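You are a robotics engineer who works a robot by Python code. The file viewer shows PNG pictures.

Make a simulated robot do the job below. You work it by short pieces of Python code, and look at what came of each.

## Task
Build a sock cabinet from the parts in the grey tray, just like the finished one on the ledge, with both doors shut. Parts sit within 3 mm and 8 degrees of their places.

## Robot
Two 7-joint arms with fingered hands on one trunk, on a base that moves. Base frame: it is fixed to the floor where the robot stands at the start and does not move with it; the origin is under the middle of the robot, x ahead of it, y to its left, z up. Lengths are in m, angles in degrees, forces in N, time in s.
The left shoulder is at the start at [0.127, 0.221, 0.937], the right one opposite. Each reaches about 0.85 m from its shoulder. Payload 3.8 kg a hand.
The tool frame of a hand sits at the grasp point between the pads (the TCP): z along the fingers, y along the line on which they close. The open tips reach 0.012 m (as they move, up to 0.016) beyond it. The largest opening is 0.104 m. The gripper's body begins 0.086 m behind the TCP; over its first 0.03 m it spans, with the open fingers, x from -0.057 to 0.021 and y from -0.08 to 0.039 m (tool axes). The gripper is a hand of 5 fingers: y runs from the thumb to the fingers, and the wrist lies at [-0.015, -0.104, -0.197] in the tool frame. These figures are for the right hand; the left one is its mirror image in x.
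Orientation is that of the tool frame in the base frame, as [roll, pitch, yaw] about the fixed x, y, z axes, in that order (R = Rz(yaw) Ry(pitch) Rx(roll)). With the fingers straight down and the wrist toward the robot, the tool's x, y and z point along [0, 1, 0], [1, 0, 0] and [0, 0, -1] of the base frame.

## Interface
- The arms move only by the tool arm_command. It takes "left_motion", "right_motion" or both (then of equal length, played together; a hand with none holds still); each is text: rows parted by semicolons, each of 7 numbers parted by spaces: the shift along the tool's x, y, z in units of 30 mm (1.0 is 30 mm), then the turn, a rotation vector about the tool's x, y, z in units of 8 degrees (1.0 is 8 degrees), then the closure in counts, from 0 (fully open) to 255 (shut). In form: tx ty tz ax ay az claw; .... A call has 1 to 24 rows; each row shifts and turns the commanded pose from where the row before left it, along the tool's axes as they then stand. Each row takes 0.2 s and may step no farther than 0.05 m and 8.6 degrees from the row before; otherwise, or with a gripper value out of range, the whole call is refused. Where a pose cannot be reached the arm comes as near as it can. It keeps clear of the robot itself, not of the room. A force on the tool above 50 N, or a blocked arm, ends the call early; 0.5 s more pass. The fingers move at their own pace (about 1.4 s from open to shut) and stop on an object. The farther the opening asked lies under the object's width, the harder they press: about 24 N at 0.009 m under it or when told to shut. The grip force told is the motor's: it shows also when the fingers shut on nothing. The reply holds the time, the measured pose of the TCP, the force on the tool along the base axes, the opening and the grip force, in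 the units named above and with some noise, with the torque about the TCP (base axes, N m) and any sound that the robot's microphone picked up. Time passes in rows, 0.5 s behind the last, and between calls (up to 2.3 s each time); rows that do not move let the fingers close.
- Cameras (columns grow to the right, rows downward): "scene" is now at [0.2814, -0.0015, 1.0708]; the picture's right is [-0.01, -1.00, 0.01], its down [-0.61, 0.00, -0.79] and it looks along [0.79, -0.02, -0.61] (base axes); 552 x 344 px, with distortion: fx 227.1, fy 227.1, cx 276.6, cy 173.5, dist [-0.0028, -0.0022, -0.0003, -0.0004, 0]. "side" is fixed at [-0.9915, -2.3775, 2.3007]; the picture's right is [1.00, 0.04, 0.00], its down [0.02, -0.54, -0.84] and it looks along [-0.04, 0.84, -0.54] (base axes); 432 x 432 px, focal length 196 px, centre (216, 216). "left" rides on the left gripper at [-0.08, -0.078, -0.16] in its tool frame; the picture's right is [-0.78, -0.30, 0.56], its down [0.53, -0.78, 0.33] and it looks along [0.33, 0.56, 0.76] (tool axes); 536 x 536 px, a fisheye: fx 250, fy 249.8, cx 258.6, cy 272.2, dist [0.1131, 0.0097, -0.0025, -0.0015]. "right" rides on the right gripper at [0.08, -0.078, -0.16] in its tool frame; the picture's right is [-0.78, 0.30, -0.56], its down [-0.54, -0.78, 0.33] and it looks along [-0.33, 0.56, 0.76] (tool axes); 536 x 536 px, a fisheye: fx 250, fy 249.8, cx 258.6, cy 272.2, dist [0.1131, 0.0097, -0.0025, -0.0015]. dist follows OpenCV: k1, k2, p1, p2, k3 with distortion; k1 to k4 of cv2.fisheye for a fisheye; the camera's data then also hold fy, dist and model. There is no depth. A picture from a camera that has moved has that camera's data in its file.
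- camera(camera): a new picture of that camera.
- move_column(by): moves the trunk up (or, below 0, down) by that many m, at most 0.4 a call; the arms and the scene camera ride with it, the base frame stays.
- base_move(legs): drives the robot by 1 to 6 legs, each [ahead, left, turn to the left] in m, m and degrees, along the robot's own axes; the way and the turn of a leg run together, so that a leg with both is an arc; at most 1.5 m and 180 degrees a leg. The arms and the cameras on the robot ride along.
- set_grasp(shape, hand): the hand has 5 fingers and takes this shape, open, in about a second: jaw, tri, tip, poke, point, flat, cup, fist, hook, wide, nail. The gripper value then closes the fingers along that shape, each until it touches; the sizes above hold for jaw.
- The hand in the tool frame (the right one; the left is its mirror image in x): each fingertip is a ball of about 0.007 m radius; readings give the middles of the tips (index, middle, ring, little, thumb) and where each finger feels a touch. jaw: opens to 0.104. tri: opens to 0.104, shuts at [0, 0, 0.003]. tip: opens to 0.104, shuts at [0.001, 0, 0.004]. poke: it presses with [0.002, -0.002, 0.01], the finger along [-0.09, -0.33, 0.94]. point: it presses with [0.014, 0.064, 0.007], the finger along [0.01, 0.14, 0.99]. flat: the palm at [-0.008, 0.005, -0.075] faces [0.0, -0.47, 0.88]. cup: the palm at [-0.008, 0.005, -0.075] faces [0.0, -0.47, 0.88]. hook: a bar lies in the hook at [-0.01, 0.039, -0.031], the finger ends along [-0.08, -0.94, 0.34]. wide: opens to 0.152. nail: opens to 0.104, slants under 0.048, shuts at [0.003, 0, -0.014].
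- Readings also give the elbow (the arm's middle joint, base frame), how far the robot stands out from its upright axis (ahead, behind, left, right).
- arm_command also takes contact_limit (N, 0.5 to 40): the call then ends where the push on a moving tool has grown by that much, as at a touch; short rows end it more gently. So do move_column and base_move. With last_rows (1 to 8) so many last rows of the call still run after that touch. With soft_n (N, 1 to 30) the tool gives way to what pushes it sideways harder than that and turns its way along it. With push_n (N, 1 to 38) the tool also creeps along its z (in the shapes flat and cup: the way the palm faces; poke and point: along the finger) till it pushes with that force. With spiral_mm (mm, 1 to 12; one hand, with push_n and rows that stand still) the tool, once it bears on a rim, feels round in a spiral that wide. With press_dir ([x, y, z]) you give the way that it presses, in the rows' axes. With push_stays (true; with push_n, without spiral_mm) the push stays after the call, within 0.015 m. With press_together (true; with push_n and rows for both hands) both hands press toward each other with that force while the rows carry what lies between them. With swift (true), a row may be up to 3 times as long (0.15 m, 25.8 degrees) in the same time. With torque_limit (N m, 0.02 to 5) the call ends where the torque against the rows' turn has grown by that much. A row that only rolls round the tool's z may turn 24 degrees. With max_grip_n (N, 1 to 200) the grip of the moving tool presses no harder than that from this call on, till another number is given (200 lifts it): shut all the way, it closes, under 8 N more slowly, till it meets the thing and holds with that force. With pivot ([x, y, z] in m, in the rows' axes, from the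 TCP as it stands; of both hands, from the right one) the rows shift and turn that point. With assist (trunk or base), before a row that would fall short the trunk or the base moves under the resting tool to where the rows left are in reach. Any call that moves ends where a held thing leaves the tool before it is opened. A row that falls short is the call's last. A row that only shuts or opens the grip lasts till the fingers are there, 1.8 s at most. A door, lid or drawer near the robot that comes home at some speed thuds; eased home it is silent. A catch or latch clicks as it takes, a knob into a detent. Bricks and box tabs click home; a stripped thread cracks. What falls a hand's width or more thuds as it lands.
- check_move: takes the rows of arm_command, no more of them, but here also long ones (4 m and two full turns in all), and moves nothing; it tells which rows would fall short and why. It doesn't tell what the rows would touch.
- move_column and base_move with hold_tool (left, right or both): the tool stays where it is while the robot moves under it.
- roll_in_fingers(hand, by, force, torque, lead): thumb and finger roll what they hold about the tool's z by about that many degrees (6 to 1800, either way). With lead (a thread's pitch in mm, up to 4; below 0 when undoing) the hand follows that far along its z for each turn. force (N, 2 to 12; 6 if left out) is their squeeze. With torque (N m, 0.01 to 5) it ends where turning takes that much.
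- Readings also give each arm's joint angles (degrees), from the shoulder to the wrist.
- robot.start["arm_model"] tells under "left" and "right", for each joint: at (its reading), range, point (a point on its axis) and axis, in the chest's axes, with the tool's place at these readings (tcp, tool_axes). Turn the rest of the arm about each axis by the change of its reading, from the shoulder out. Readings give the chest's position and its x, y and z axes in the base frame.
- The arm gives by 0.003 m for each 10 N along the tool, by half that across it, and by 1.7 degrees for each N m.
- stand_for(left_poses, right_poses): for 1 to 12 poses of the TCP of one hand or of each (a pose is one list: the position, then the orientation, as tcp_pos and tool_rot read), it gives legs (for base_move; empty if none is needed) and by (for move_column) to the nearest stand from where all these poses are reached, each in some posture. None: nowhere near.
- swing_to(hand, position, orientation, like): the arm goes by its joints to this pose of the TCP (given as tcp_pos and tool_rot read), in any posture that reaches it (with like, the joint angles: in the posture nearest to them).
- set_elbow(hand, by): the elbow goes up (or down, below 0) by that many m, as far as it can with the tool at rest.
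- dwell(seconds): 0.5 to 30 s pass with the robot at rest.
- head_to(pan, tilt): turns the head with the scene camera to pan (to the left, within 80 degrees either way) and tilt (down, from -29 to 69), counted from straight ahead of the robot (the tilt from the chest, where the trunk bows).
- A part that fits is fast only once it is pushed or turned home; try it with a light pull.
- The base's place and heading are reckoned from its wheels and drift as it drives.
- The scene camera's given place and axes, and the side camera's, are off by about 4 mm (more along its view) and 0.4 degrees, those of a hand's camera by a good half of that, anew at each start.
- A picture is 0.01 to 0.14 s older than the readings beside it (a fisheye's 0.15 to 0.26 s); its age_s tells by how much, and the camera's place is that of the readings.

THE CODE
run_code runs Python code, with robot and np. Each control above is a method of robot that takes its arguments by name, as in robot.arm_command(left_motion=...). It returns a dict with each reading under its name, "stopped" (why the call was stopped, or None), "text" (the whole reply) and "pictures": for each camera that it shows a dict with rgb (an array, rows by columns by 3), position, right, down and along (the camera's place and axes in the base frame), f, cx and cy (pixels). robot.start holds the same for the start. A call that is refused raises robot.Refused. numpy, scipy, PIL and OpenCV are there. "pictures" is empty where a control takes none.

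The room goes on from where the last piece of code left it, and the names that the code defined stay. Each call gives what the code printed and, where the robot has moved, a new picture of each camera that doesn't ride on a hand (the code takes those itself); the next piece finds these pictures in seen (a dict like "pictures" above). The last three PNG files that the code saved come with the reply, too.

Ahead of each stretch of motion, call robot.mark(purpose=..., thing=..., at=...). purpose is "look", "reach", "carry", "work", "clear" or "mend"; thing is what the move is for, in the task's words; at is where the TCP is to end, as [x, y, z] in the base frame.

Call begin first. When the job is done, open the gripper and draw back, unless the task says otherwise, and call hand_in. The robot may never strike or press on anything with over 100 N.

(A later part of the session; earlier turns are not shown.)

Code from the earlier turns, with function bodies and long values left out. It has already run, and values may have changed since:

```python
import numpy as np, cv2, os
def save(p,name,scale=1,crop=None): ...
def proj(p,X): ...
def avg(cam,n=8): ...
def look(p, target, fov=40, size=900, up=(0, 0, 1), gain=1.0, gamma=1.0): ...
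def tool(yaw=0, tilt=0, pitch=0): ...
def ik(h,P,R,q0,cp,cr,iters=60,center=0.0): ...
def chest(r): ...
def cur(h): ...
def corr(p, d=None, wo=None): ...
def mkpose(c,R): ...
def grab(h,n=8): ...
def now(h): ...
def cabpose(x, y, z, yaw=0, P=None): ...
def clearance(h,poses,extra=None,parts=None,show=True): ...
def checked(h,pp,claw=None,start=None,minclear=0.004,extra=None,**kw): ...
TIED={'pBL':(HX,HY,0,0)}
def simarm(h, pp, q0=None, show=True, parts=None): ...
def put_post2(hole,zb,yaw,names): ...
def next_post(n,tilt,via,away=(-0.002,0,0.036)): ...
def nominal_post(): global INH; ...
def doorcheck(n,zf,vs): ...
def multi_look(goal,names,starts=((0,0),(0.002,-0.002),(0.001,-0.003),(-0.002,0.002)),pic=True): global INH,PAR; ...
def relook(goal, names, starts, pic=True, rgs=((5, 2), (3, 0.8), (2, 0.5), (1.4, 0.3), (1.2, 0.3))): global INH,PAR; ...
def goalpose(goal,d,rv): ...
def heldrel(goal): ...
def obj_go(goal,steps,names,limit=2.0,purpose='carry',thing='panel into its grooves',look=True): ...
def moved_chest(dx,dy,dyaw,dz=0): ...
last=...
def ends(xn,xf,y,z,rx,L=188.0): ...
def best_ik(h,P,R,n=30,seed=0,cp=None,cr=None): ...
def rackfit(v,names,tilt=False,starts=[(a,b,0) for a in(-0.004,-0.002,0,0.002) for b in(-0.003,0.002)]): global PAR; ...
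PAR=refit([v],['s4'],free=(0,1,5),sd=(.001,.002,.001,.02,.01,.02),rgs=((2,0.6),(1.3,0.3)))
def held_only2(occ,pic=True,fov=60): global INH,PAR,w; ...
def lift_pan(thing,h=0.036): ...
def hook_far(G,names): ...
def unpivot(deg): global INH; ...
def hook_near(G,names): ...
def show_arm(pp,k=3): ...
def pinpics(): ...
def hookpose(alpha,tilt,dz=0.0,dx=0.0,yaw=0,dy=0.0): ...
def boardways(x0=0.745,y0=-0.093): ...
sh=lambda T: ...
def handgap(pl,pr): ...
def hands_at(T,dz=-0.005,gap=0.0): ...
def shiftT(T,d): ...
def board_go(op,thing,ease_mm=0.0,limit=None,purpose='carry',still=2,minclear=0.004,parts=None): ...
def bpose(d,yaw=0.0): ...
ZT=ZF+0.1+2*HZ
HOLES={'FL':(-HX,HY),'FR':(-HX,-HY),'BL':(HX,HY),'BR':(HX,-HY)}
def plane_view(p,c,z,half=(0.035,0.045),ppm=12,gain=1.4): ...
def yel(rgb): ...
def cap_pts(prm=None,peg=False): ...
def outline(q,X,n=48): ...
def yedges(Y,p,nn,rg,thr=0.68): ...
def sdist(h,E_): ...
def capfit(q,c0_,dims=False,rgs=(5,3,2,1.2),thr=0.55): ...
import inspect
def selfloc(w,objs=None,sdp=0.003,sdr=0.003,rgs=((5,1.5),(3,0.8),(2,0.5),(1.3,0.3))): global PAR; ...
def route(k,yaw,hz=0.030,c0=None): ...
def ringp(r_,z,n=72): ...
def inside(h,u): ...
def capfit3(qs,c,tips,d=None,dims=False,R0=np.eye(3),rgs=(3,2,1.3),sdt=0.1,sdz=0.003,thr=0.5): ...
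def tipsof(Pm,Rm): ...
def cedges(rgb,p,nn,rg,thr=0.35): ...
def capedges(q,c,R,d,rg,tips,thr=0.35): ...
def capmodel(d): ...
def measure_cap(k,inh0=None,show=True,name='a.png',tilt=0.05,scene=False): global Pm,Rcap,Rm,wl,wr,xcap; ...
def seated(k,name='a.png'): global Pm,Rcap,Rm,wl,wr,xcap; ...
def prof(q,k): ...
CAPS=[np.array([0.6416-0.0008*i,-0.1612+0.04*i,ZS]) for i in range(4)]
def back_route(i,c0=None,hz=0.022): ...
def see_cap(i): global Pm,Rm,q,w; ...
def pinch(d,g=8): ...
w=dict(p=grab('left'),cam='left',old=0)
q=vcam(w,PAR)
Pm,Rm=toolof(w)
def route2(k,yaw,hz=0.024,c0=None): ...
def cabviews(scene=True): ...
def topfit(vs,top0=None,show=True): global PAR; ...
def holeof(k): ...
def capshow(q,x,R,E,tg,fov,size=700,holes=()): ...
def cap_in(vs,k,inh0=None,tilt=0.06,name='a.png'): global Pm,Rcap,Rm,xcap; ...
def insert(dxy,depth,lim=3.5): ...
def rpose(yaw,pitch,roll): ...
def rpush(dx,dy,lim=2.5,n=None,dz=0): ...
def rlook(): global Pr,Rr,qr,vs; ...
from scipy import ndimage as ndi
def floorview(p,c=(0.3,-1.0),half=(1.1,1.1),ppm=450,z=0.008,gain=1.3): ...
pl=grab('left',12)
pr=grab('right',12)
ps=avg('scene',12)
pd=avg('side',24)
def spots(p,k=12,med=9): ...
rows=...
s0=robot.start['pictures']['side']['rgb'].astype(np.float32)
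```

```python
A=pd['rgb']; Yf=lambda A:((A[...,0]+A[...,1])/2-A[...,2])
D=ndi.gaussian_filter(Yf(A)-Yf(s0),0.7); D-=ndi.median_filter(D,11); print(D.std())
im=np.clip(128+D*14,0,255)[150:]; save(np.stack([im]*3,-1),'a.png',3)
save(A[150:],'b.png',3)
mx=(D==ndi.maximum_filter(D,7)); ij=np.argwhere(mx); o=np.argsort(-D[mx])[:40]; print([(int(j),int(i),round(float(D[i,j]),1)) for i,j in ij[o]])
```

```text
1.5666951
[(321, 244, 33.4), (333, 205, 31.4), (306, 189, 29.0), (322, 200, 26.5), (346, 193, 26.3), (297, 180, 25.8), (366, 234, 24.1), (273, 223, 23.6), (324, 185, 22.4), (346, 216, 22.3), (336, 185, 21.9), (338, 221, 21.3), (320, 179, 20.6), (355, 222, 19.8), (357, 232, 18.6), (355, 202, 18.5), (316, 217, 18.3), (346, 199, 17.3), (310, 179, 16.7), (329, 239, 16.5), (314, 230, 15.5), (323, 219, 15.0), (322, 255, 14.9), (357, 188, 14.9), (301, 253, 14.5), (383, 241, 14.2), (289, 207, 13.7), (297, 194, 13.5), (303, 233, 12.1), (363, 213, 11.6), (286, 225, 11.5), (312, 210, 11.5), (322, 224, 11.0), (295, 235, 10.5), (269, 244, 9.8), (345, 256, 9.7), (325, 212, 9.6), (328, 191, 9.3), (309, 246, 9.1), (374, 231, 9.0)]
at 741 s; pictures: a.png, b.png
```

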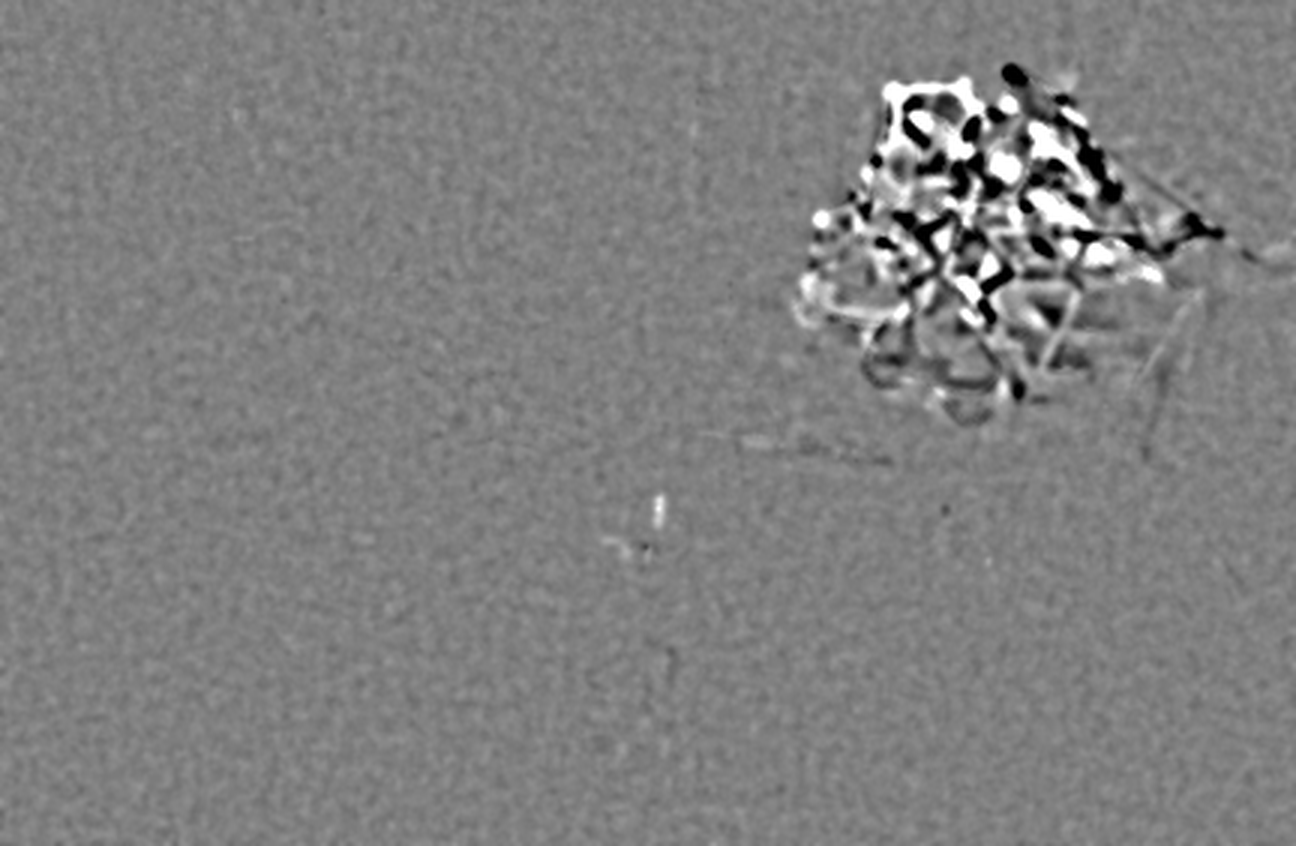

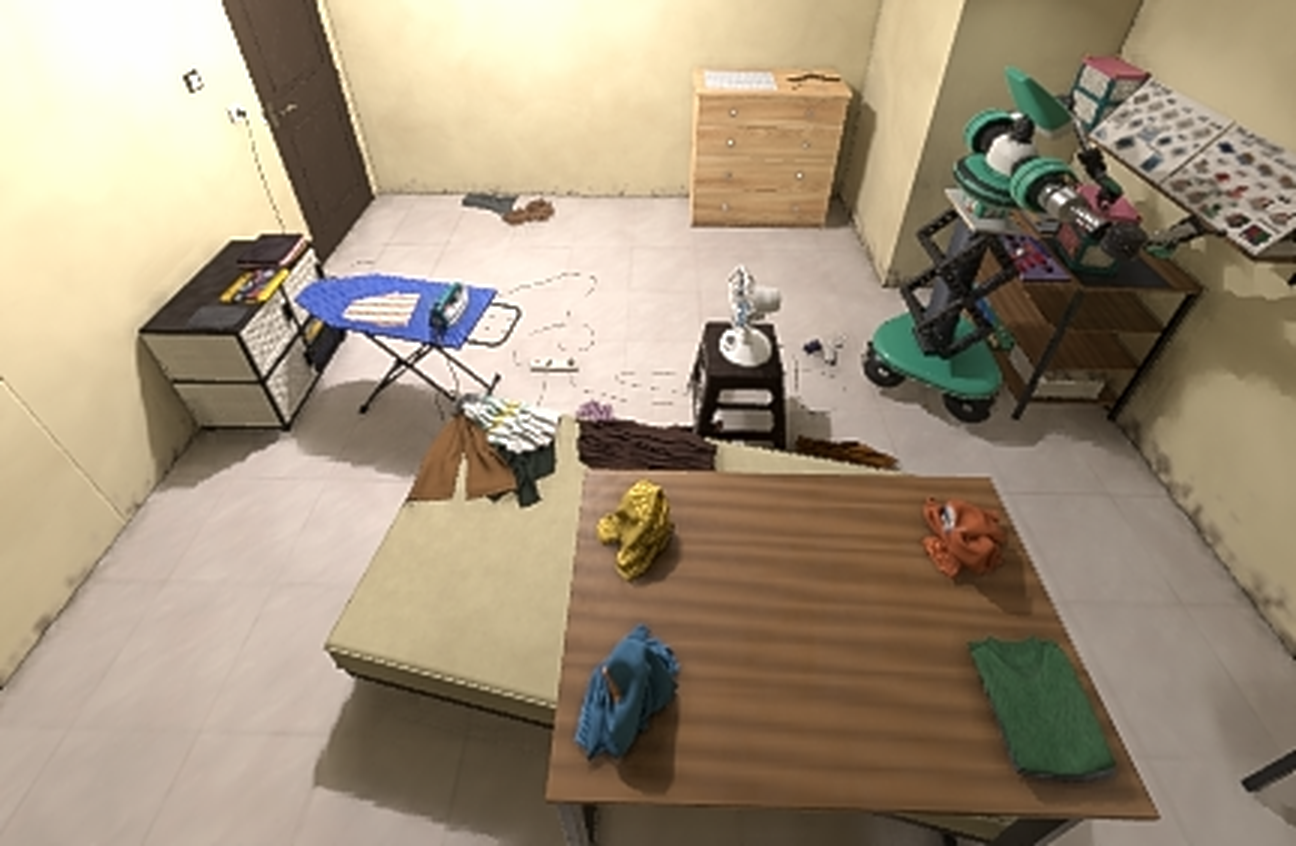

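```python
print(robot.start['text'][:3000] if 'text' in robot.start else robot.start.keys())
am=robot.start['arm_model']; print(am['right'])
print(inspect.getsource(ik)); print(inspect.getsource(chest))
for z in (0.01,0.05,0.1,0.2):
    for rot in ([180,0,90],[180,0,0],[-150,0,90],[150,0,90]):
        print(z,rot,robot.stand_for(right_poses=[[0.45,-0.9,z]+rot])['text'][:200].replace('\n',' | '))
```

```text
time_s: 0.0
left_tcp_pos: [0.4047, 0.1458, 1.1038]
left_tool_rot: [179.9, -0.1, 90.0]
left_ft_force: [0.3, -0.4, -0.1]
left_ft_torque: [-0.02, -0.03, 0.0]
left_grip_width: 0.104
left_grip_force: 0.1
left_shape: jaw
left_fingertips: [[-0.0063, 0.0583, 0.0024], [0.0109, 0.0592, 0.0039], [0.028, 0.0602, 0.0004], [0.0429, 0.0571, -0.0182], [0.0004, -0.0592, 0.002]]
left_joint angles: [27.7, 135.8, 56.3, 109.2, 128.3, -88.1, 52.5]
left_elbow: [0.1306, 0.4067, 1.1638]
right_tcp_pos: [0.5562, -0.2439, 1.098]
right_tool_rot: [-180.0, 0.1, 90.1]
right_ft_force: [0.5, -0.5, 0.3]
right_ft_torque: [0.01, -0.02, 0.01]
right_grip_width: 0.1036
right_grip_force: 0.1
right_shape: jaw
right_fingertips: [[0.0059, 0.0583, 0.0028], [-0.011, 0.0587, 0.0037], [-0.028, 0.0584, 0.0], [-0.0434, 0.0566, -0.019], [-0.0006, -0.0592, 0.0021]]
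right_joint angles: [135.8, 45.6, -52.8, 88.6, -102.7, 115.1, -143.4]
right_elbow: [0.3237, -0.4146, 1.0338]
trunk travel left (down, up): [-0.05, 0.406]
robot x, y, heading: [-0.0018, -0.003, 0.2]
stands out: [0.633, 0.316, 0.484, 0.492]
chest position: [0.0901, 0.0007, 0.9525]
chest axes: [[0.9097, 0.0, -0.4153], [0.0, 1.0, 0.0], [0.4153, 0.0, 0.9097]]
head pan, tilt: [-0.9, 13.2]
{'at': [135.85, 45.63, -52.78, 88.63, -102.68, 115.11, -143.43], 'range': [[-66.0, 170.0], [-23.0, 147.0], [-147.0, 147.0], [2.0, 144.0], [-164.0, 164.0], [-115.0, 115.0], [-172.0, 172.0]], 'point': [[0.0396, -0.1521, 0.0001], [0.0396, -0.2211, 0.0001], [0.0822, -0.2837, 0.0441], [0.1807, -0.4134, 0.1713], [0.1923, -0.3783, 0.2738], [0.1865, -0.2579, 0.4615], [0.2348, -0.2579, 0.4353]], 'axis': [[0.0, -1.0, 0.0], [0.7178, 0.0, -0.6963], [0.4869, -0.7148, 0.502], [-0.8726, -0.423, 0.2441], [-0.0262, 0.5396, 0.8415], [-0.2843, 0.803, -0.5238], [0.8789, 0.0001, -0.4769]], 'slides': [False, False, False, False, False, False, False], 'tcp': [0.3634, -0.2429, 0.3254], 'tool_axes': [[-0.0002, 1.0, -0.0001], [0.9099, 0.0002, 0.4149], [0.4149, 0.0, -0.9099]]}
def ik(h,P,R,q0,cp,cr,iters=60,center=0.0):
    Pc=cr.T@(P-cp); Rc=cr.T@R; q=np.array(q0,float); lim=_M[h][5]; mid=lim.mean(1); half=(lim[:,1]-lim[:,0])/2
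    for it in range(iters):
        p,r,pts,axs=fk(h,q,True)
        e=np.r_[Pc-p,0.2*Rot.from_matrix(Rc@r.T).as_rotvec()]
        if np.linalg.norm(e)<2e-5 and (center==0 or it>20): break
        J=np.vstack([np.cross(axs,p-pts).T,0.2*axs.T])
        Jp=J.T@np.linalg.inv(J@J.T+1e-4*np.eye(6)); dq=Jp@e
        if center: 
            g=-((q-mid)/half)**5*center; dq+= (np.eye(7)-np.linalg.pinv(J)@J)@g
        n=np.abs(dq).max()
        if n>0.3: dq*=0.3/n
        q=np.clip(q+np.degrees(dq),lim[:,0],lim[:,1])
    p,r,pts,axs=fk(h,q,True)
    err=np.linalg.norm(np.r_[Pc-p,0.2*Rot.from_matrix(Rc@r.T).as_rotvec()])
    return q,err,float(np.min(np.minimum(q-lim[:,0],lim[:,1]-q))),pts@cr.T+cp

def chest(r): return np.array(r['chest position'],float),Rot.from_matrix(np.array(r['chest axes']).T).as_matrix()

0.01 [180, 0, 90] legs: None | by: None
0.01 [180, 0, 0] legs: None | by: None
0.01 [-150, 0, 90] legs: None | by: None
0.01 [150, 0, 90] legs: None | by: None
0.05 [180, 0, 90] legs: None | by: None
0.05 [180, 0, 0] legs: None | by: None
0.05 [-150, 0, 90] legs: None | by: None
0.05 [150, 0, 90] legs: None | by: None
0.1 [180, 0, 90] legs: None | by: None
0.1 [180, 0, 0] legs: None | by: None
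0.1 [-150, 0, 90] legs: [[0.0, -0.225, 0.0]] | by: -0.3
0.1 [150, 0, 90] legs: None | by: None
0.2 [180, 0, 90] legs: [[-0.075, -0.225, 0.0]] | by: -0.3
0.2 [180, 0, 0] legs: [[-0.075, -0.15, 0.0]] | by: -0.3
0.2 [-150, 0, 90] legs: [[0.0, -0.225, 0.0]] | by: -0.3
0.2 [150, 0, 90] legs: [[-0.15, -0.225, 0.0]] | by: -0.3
at 741 s; pictures: scene, side
```

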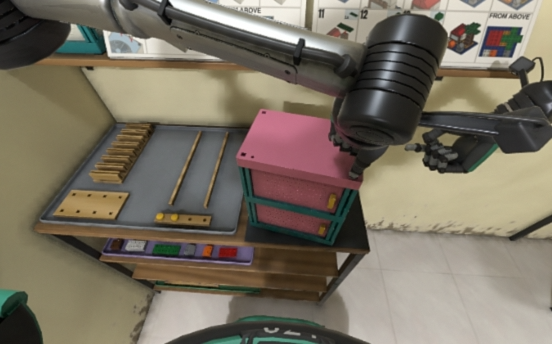

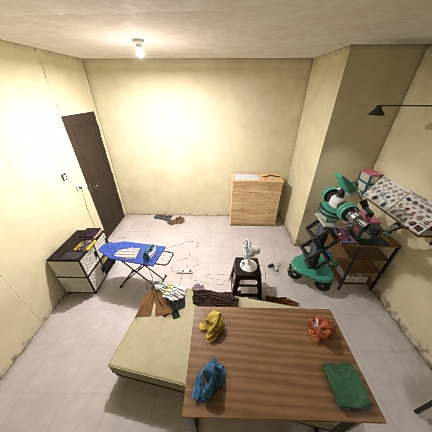

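```python
pd=avg('side',40); A=pd['rgb']
cr_=A[225:300,280:400]; im=cv2.resize(np.clip(cr_*1.7,0,255).astype(np.uint8),None,fx=11,fy=11,interpolation=cv2.INTER_CUBIC); save(im,'a.png')
save(look(corr(pr,PAR['right']),(0.7,-0.55,0.35),55,1100,up=(-1,0,0),gain=2.2,gamma=0.8)['rgb'],'b.png')
save(look(ps,(0.62,-0.3,0.3),50,(1300,700),up=(1,0,0),gain=1.6,gamma=0.8)['rgb'],'c.png')
```

```text
at 741 s; pictures: a.png, b.png, c.png
```

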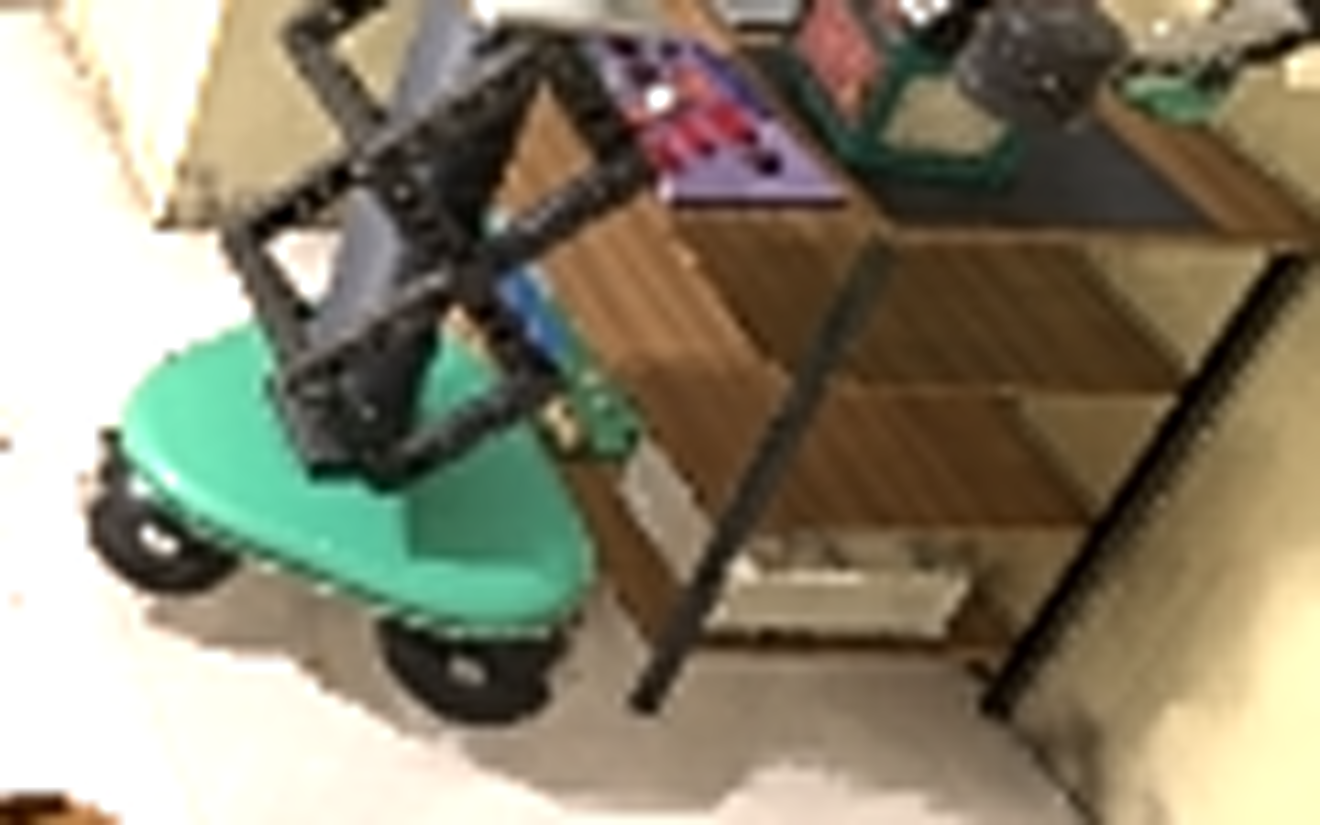

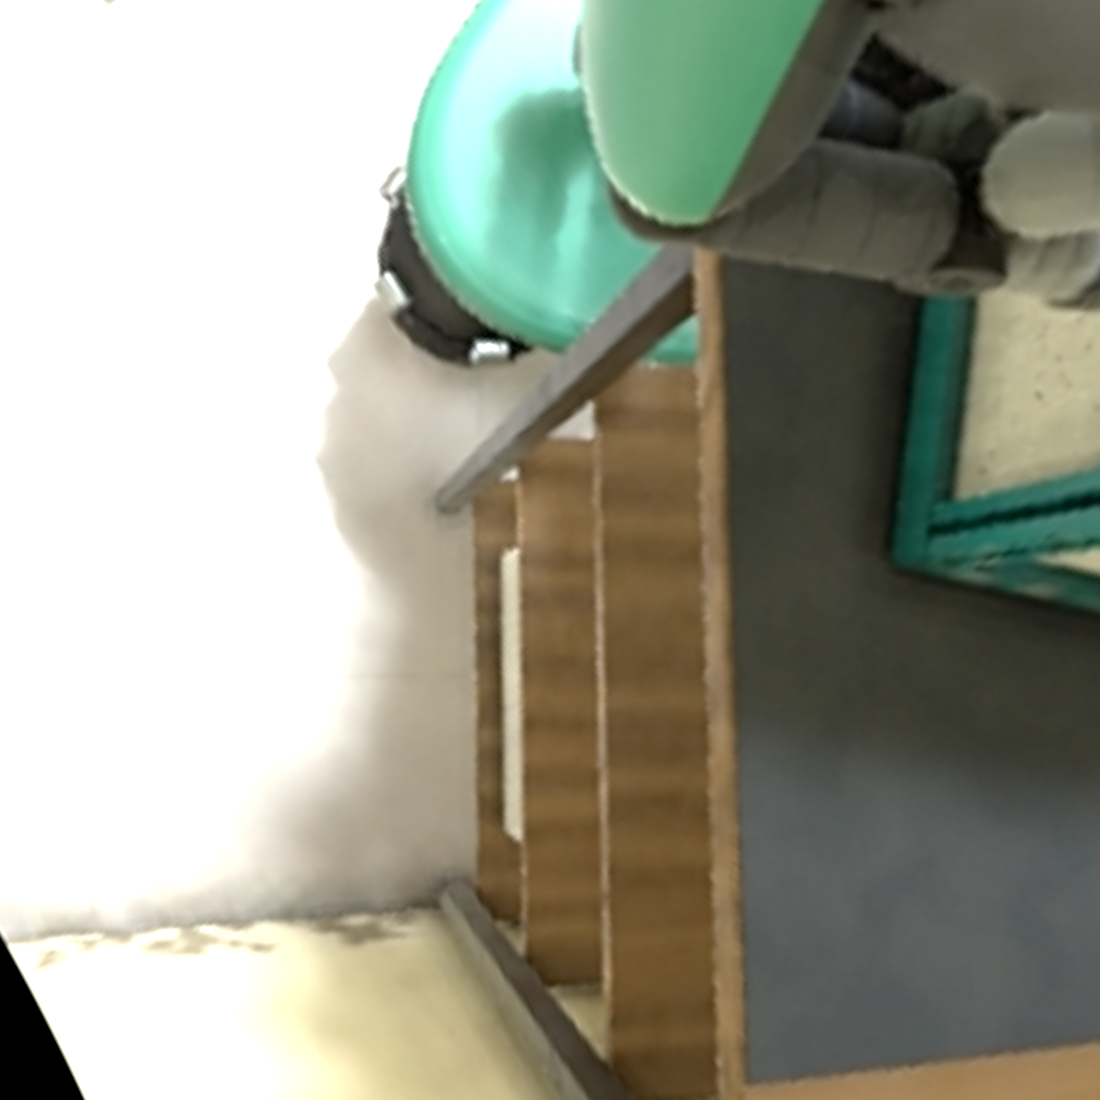

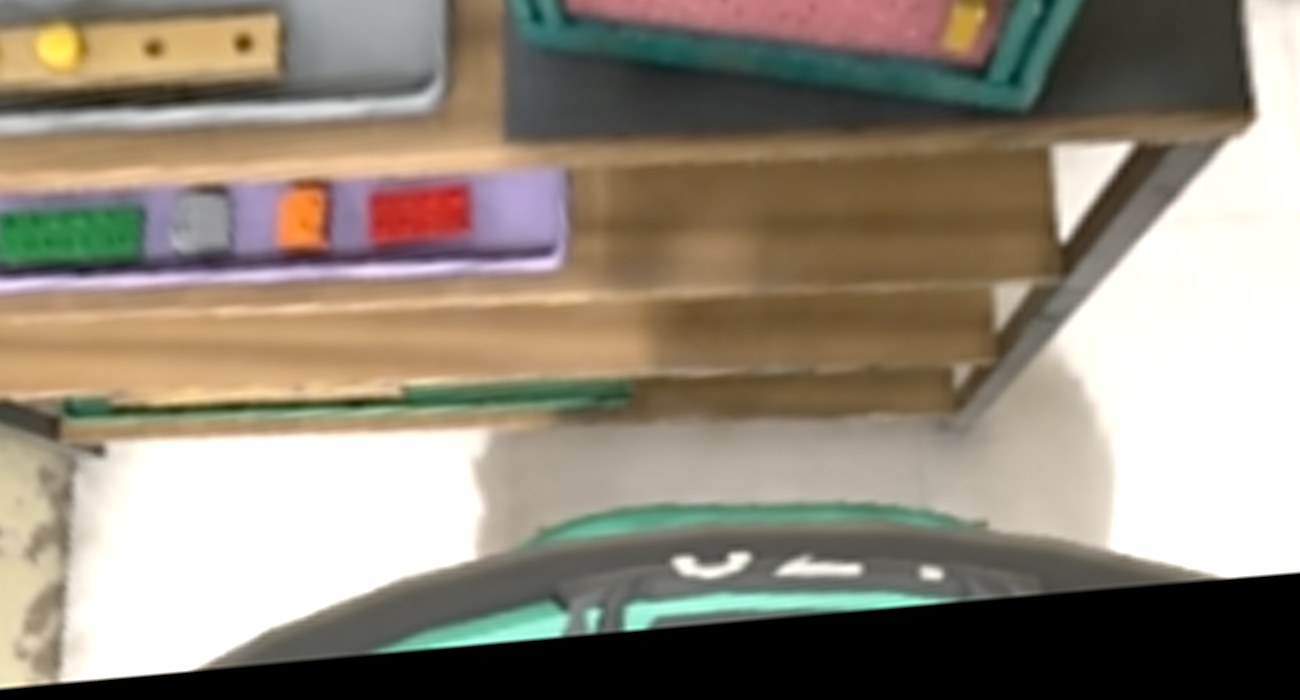

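```python
for n in TIED: PAR[n]=mkpose(*cabpose(*TIED[n]))
HP={k:cabpose(*HOLES[k],ZT)[0] for k in HOLES}
cA=(CAPS[2]+[0,0,0.010],tool(1.1)); qA=simarm('left',back_route(2))[-1][0]
for k,yaws in (('BL',(-20,-10,0,10,20)),('FL',(0,-20,-40,-60,-80,-100,20,40))):
    for yaw in yaws:
        pp=route2(k,yaw,0.011,c0=cA); print(k,yaw,len(pp)); clearance('left',pp); o=simarm('left',pp,q0=qA); print('   margin at the end',[round(a[2]) for a in o[-8:]])
```

```text
arm: max err 0.0000, least margin 8, end q [  85.   86. -123.  127.   17.  -42.   80.] elbow [0.34  0.123 1.219]
  links clear mm: wall 115 (row 14), top 197 (row 0), table 200 (row 19)
BL -20 17
clear mm: ledge 10 (row 16, s9), poster 17 (row 16, s9), top 61 (row 16, s10)
arm: max err 0.0000, least margin 9, end q [106.  45. -98. 111.  70. -63.  53.] elbow [0.521 0.018 1.288]
  links clear mm: wall 115 (row 6), ledge 167 (row 16), top 169 (row 16)
   margin at the end [12, 15, 20, 25, 31, 33, 33, 33]
BL -10 17
clear mm: ledge 14 (row 16, s8), poster 21 (row 15, s8), top 61 (row 16, s10)
arm: max err 0.0000, least margin 8, end q [106.  42. -98. 112.  66. -69.  65.] elbow [0.528 0.008 1.292]
  links clear mm: wall 115 (row 5), top 168 (row 16), ledge 173 (row 16)
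   margin at the end [11, 14, 19, 25, 30, 33, 32, 32]
BL 0 17
clear mm: ledge 15 (row 16, s8), poster 22 (row 15, s8), top 61 (row 16, s10)
arm: max err 0.0000, least margin 8, end q [107.  39. -98. 111.  64. -76.  76.] elbow [ 0.536 -0.004  1.295]
  links clear mm: wall 115 (row 5), top 168 (row 16), ledge 177 (row 16)
   margin at the end [11, 14, 19, 25, 30, 33, 33, 33]
BL 10 17
clear mm: ledge 16 (row 16, s7), poster 23 (row 15, s7), top 61 (row 16, s10)
arm: max err 0.0000, least margin 8, end q [107.  36. -99. 110.  63. -82.  86.] elbow [ 0.545 -0.018  1.299]
  links clear mm: wall 115 (row 5), top 168 (row 16), ledge 179 (row 16)
   margin at the end [11, 14, 19, 25, 31, 32, 32, 33]
BL 20 17
clear mm: ledge 16 (row 16, s7), poster 23 (row 15, s7), top 61 (row 16, s10)
arm: max err 0.0000, least margin 7, end q [107.  33. -99. 107.  64. -89.  96.] elbow [ 0.553 -0.034  1.301]
  links clear mm: wall 115 (row 5), top 168 (row 16), ledge 177 (row 16)
   margin at the end [11, 14, 20, 26, 25, 26, 26, 26]
FL 0 17
clear mm: top 58 (row 16, s7), table 72 (row 0, s7), uFL 77 (row 16, s7)
arm: max err 0.0000, least margin 5, end q [110.  52. -98. 139.  64. -84.  89.] elbow [0.495 0.044 1.298]
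  links clear mm: wall 115 (row 5), top 189 (row 16), table 191 (row 0)
   margin at the end [11, 13, 14, 13, 10, 6, 5, 5]
FL -20 17
clear mm: top 58 (row 16, s7), table 72 (row 0, s7), ledge 76 (row 10, s8)
arm: max err 0.0000, least margin 5, end q [109.  59. -97. 139.  67. -70.  65.] elbow [0.466 0.07  1.286]
  links clear mm: wall 115 (row 6), top 187 (row 16), table 191 (row 0)
   margin at the end [11, 14, 14, 14, 10, 6, 5, 5]
FL -40 17
clear mm: top 58 (row 16, s7), table 72 (row 0, s7), ledge 75 (row 10, s9)
arm: max err 0.0000, least margin 8, end q [108.  64. -97. 136.  78. -59.  37.] elbow [0.447 0.084 1.277]
  links clear mm: wall 115 (row 6), top 187 (row 16), table 191 (row 0)
   margin at the end [13, 16, 16, 16, 13, 9, 8, 8]
FL -60 19
clear mm: top 58 (row 18, s7), ledge 71 (row 10, s9), table 72 (row 0, s7)
arm: max err 0.0000, least margin 9, end q [106.  65. -96. 130.  94. -54.   6.] elbow [0.445 0.086 1.271]
  links clear mm: wall 115 (row 6), top 187 (row 18), table 191 (row 0)
   margin at the end [19, 19, 20, 21, 18, 14, 14, 14]
FL -80 20
clear mm: top 58 (row 19, s7), ledge 67 (row 10, s9), table 72 (row 0, s7)
arm: max err 0.0000, least margin 10, end q [103.  62. -94. 122. 111. -57. -24.] elbow [0.457 0.078 1.267]
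  links clear mm: wall 115 (row 6), top 188 (row 19), table 191 (row 0)
   margin at the end [23, 25, 26, 27, 26, 22, 22, 22]
FL -100 22
clear mm: top 58 (row 21, s7), ledge 65 (row 10, s9), poster 72 (row 10, s9)
arm: max err 0.0000, least margin 10, end q [100.  57. -92. 114. 122. -66. -48.] elbow [0.48  0.063 1.264]
  links clear mm: wall 115 (row 6), ledge 165 (row 21), poster 173 (row 21)
   margin at the end [30, 32, 34, 35, 33, 30, 30, 30]
FL 20 17
clear mm: top 58 (row 16, s7), table 72 (row 0, s7), uFL 76 (row 16, s7)
arm: max err 0.0000, least margin 7, end q [110.  43. -97. 135.  67. -98. 110.] elbow [0.523 0.01  1.307]
  links clear mm: wall 115 (row 5), top 185 (row 16), table 191 (row 0)
   margin at the end [10, 13, 14, 15, 13, 10, 9, 9]
FL 40 17
clear mm: top 59 (row 16, s7), table 72 (row 0, s7), uFL 76 (row 16, s7)
arm: max err 0.0000, least margin 6, end q [ 109.   35.  -96.  129.   74. -109.  129.] elbow [ 0.546 -0.024  1.308]
  links clear mm: wall 115 (row 5), top 179 (row 16), table 191 (row 0)
   margin at the end [11, 14, 16, 13, 7, 6, 6, 6]
at 741 s; pictures: scene, side
```

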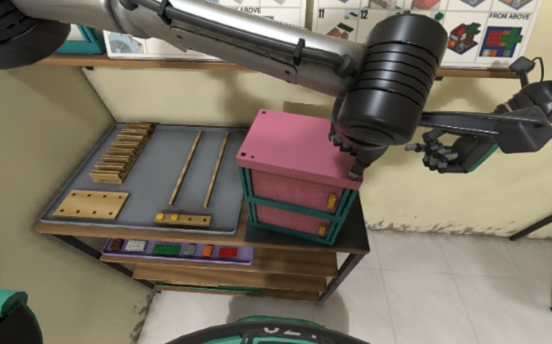

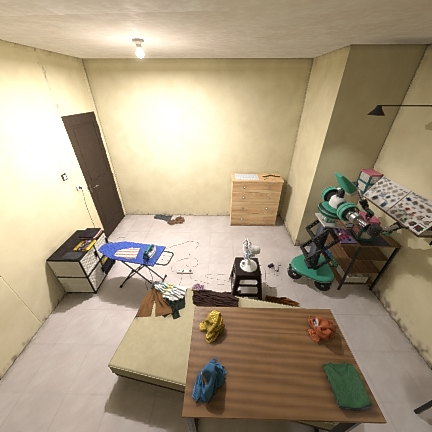

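```python
pp=back_route(2); print(len(pp))
robot.mark(purpose='reach',thing='third cap',at=list(CAPS[2]+[0,0,0.009]))
pp+=[pp[-1]]*2; cl=[250,250]+list(np.linspace(240,180,6))+[180]*(len(pp)-8)
r=checked('left',pp,cl,minclear=0.02,max_grip_n=6)
if r:
    see_cap(2); save(np.clip(w['p']['rgb']*1.4,0,255),'b.png',2); print(spots(w['p'],12))
```

```text
20
clear mm: top 69 (row 0, s7), ledge 75 (row 9, s8), poster 80 (row 10, s9)
t=745.4 stopped=None
L pos [0.6404, -0.0817, 0.8367] rot [-179.8, -0.1, 91.2] F [-0.2, 1.0, -0.4] T [-0.01, -0.03, -0.01] w 0.0289 gf 0.0 q [79.3, 85.4, -118.3, 126.8, 16.8, -42.4, 80.3] elbow [0.342, 0.1225, 1.2166]
left_mean force: [-0.1, 0.16, -0.15]
right_mean force: [-0.45, 0.41, 0.05]
left joints allow a turn about the tool's z of: [20.0, -120.0]
stops so far: 2
  err mm [ 0.4 -0.5 -1. ] deg [0.1 0.2 0.1]
hand really at [ 0.6411 -0.0817  0.8359] off reading [ 0.7 -0.  -0.8] rot [ 0.03  0.04 -0.3 ] sd [0.6 0.5 0.5 1.7 1.6 2. ] [('pBL', 121, 0.18), ('pFL', 117, 0.19), ('s2', 22, 0.15), ('base', 67, 0.12)]
(array([ 0.6418, -0.0818,  0.009 ,  0.0072]), 33, 0.2176688343935168) expected [ 0.64   -0.0812  0.8157] cur-now [ 1.3 -0.2 -0.5] real-now [ 2.1 -0.2 -1.3]
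[(167, 395, 0.27), (535, 129, 0.26), (165, 388, 0.24), (163, 395, 0.24), (246, 298, 0.23), (357, 276, 0.23), (29, 319, 0.22), (529, 151, 0.21), (366, 270, 0.2), (123, 215, 0.18), (277, 335, 0.18), (443, 23, 0.18)]
at 745 s; pictures: scene, side, a.png, b.png
```

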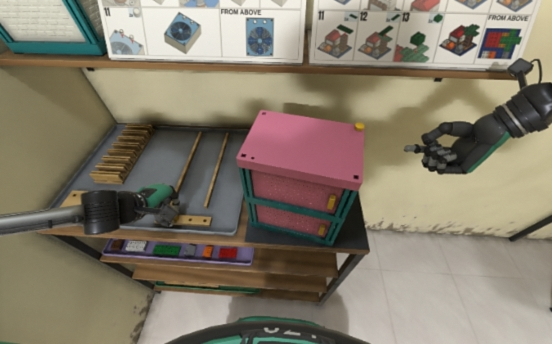

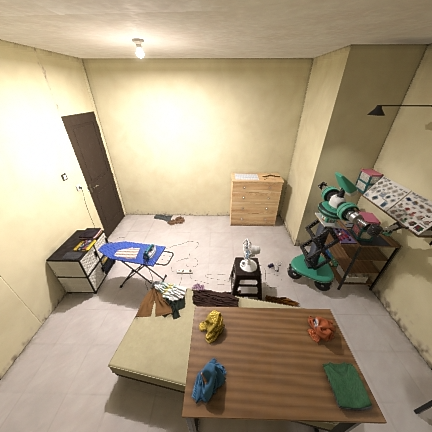

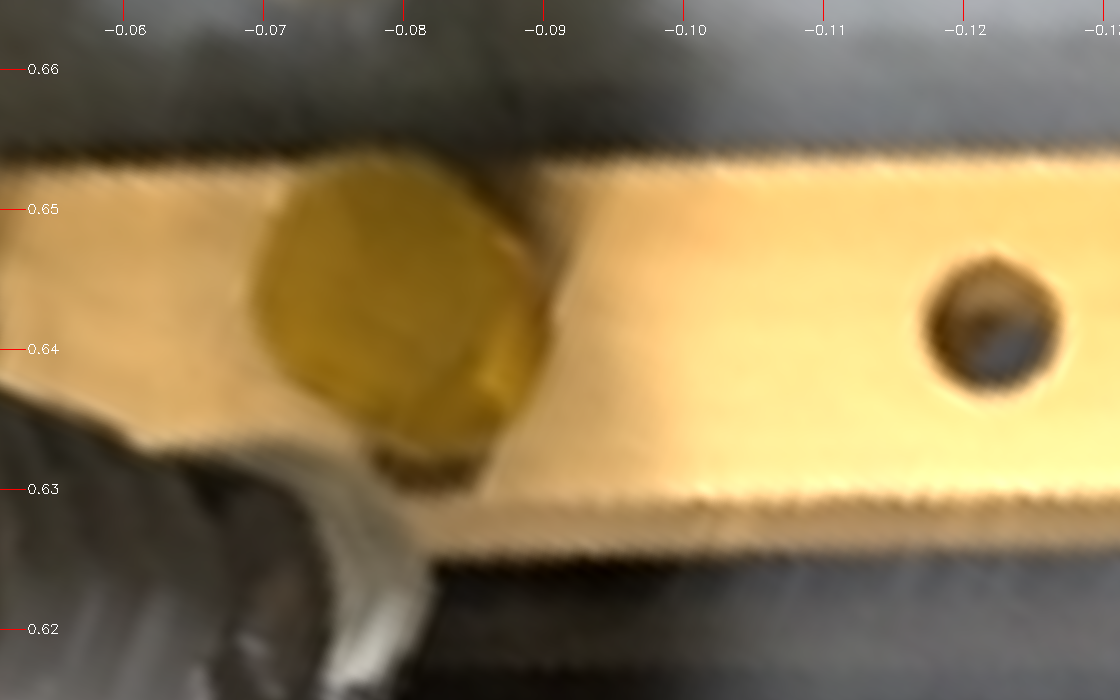

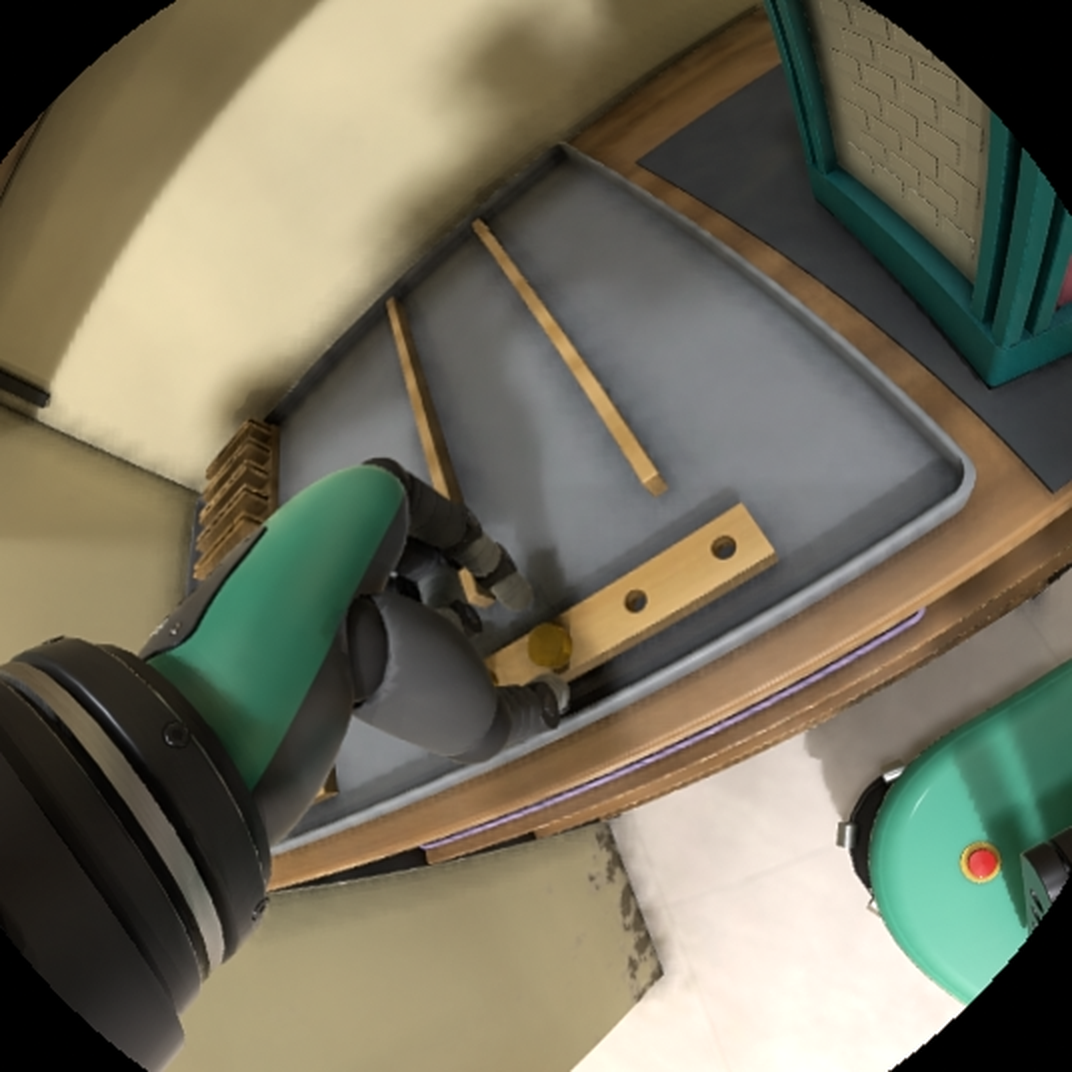

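```python
pinch([0.0005,-0.0012,-0.0104],g=5)
def pinchcheck(name='b.png'):
    global w,q,Pm,Rm
    w=dict(p=grab('left'),cam='left',old=0); q=corr(w['p'],PAR['left']); Pm,Rm=w['p']['tool']
    tips=tipsof(Pm,Rm); out=[]
    for x0 in (-0.003,-0.001,0.001):
        x,R_,E=capfit3([q],Pm+Rm@np.array([x0,-0.0005,0.0082]),tips,sdt=1e-4,sdz=1e-5); out.append((Rm.T@(x[:3]-Pm)*1000).round(1))
    print('in hand',out,[len(e) for e in E[0]])
    save(capshow(q,x,R_,E[0],Pm+Rm@np.array([0,0,0.004]),18),name)
pinchcheck()
```

```text
t=748.5 stopped=None
L pos [0.6403, -0.0824, 0.8261] rot [-179.8, -0.1, 91.2] F [-0.5, 1.4, -0.7] T [0.01, -0.03, -0.02] w 0.0116 gf 5.2 q [78.0, 84.1, -118.5, 125.7, 14.5, -42.1, 82.6] elbow [0.348, 0.1206, 1.2151]
left_mean force: [-0.06, -0.04, 0.08]
left_touch: [[-0.0001, 0.0082, 0.0038], -, -, -, [0.0017, -0.0092, 0.0032]]
right_mean force: [-0.06, -0.04, -0.09]
left joints allow a turn about the tool's z of: [20.0, -120.0]
stops so far: 2
  err mm [ 0.9  0.5 -0.5] deg [0.17 0.07 0.07]
[[-0.0006, 0.0129, 0.0041], [0.0076, -0.0027, -0.0543], [0.0249, -0.0069, -0.062], [0.0366, -0.0085, -0.0672], [0.0002, -0.0149, 0.0034]]
in hand [array([-0.9,  0. ,  8.2]), array([-0.1, -0.1,  8.2]), array([-0.2,  0.3,  8.2])] [14, 0]
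at 749 s; pictures: scene, side, b.png
```

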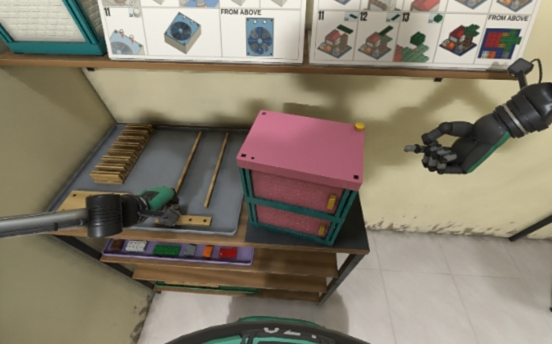

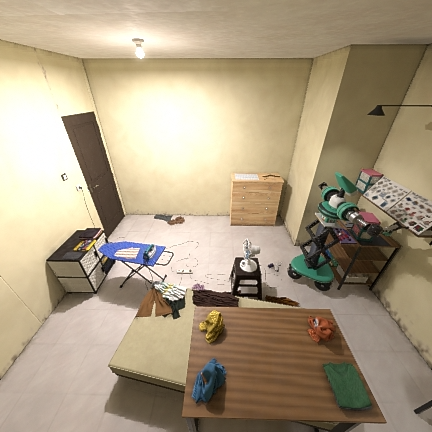

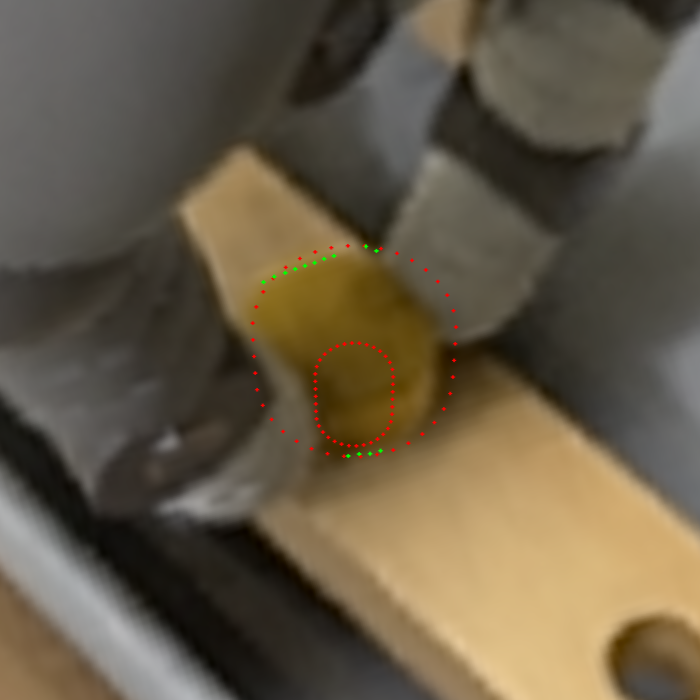

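```python
pp=route2('BL',0,0.0235); print(len(pp))
robot.mark(purpose='carry',thing='third cap',at=list(HP['BL']+[0,0,0.012]))
pp+=[pp[-1]]*2
r=checked('left',pp,255,minclear=0.012,max_grip_n=5)
def cabviews(scene=True,n=5):
    out=[dict(p=grab('left',n),cam='left',old=0),dict(p=grab('right',n),cam='right',old=0)]
    if scene: out.append(dict(p=avg('scene',4),cam='scene',old=0))
    return out
if r:
    print(last['left_fingertips']); vs=cabviews(); topfit(vs,show=True); e=cap_in(vs,'BL',inh0=np.array([0.0003,-0.0003,0.0082]),tilt=0.03); print('cur-now',(cur('left')[0]-now('left')[0])*1000, 'real-now',(Pm-now('left')[0])*1000)
```

```text
17
clear mm: ledge 17 (row 16, s8), poster 27 (row 16, s8), table 73 (row 0, s7)
t=752.5 stopped=None
L pos [0.7737, -0.3207, 1.095] rot [-179.8, -0.2, 90.0] F [-1.3, -1.1, 0.2] T [0.01, -0.01, -0.02] w 0.0117 gf 5.1 q [107.8, 39.1, -97.0, 110.9, 65.8, -77.4, 75.7] elbow [0.5339, -0.0046, 1.2999]
left_mean force: [0.23, -0.31, 0.1]
left_touch: [[-0.0003, 0.0079, 0.0039], -, -, -, [0.0012, -0.0094, 0.0032]]
right_mean force: [-0.71, 0.44, 0.26]
left joints allow a turn about the tool's z of: [200.0, -140.0]
stops so far: 2
  err mm [-2.5 -1.9 -1. ] deg [0.2 0.2 0. ]
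[[-0.0006, 0.0129, 0.0041], [0.0082, -0.0032, -0.0567], [0.0249, -0.0063, -0.0637], [0.0357, -0.0059, -0.0699], [0.0002, -0.0149, 0.0034]]
top off mm [-0.3 -0.   0. ] rot [0.07 0.14 0.1 ] sd [0.3 0.3 0.5 1.5 1.7 1.9]
mid off mm [ 0.5 -0.6  0. ] -0.11
FL gap 0.3 hole-peg (cab axes) [-0.6  0.3] peg off [ 0.  -0.4] sd [1.53 2.64]
FR gap 0.0 hole-peg (cab axes) [ 0.1 -0.2] peg off [-0.2  0.1] sd [0.79 1.13]
BL gap -0.0 hole-peg (cab axes) [-0.5  0.1] peg off [0. 0.] sd [3. 3.]
BR gap -0.3 hole-peg (cab axes) [-0.4 -0.6] peg off [0.2 0.7] sd [2.43 0.98]
  view left [-0.2 -1.4  0.4 -0.2 -0.4 -0.8] [('top', 80, 0.08)]
  view right [-0.8 -0.4  0.8  0.2  0.2  1.9] [('base', 26, 0.31), ('pBL', 6, 0.5), ('pBR', 75, 0.22), ('mid', 22, 0.17), ('top', 196, 0.15), ('uBR', 97, 0.09), ('uFR', 13, 0.24)]
  view scene [ 0.4  0.5  0.2  1.1 -0.   1.8] [('base', 51, 0.28), ('pFR', 35, 0.32), ('pFL', 21, 0.21), ('mid', 47, 0.19), ('top', 170, 0.12), ('uFR', 54, 0.24), ('uFL', 42, 0.11)]
hand [ 0.775  -0.3212  1.0953] cap [ 0.7746 -0.3195  1.0848] tilt [-1.5  1.6] in hand [ 1.7 -0.4 10.5] tips mid [-0.2 -1.   3.8] tip-hole mm [-1.3 -1.1  3.7] n [[18, 0], [31, 17]]
cur-now [-2.2621 -1.9143 -0.687 ] real-now [-0.9189 -2.3664 -0.3733]
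at 753 s; pictures: scene, side, a.png
```

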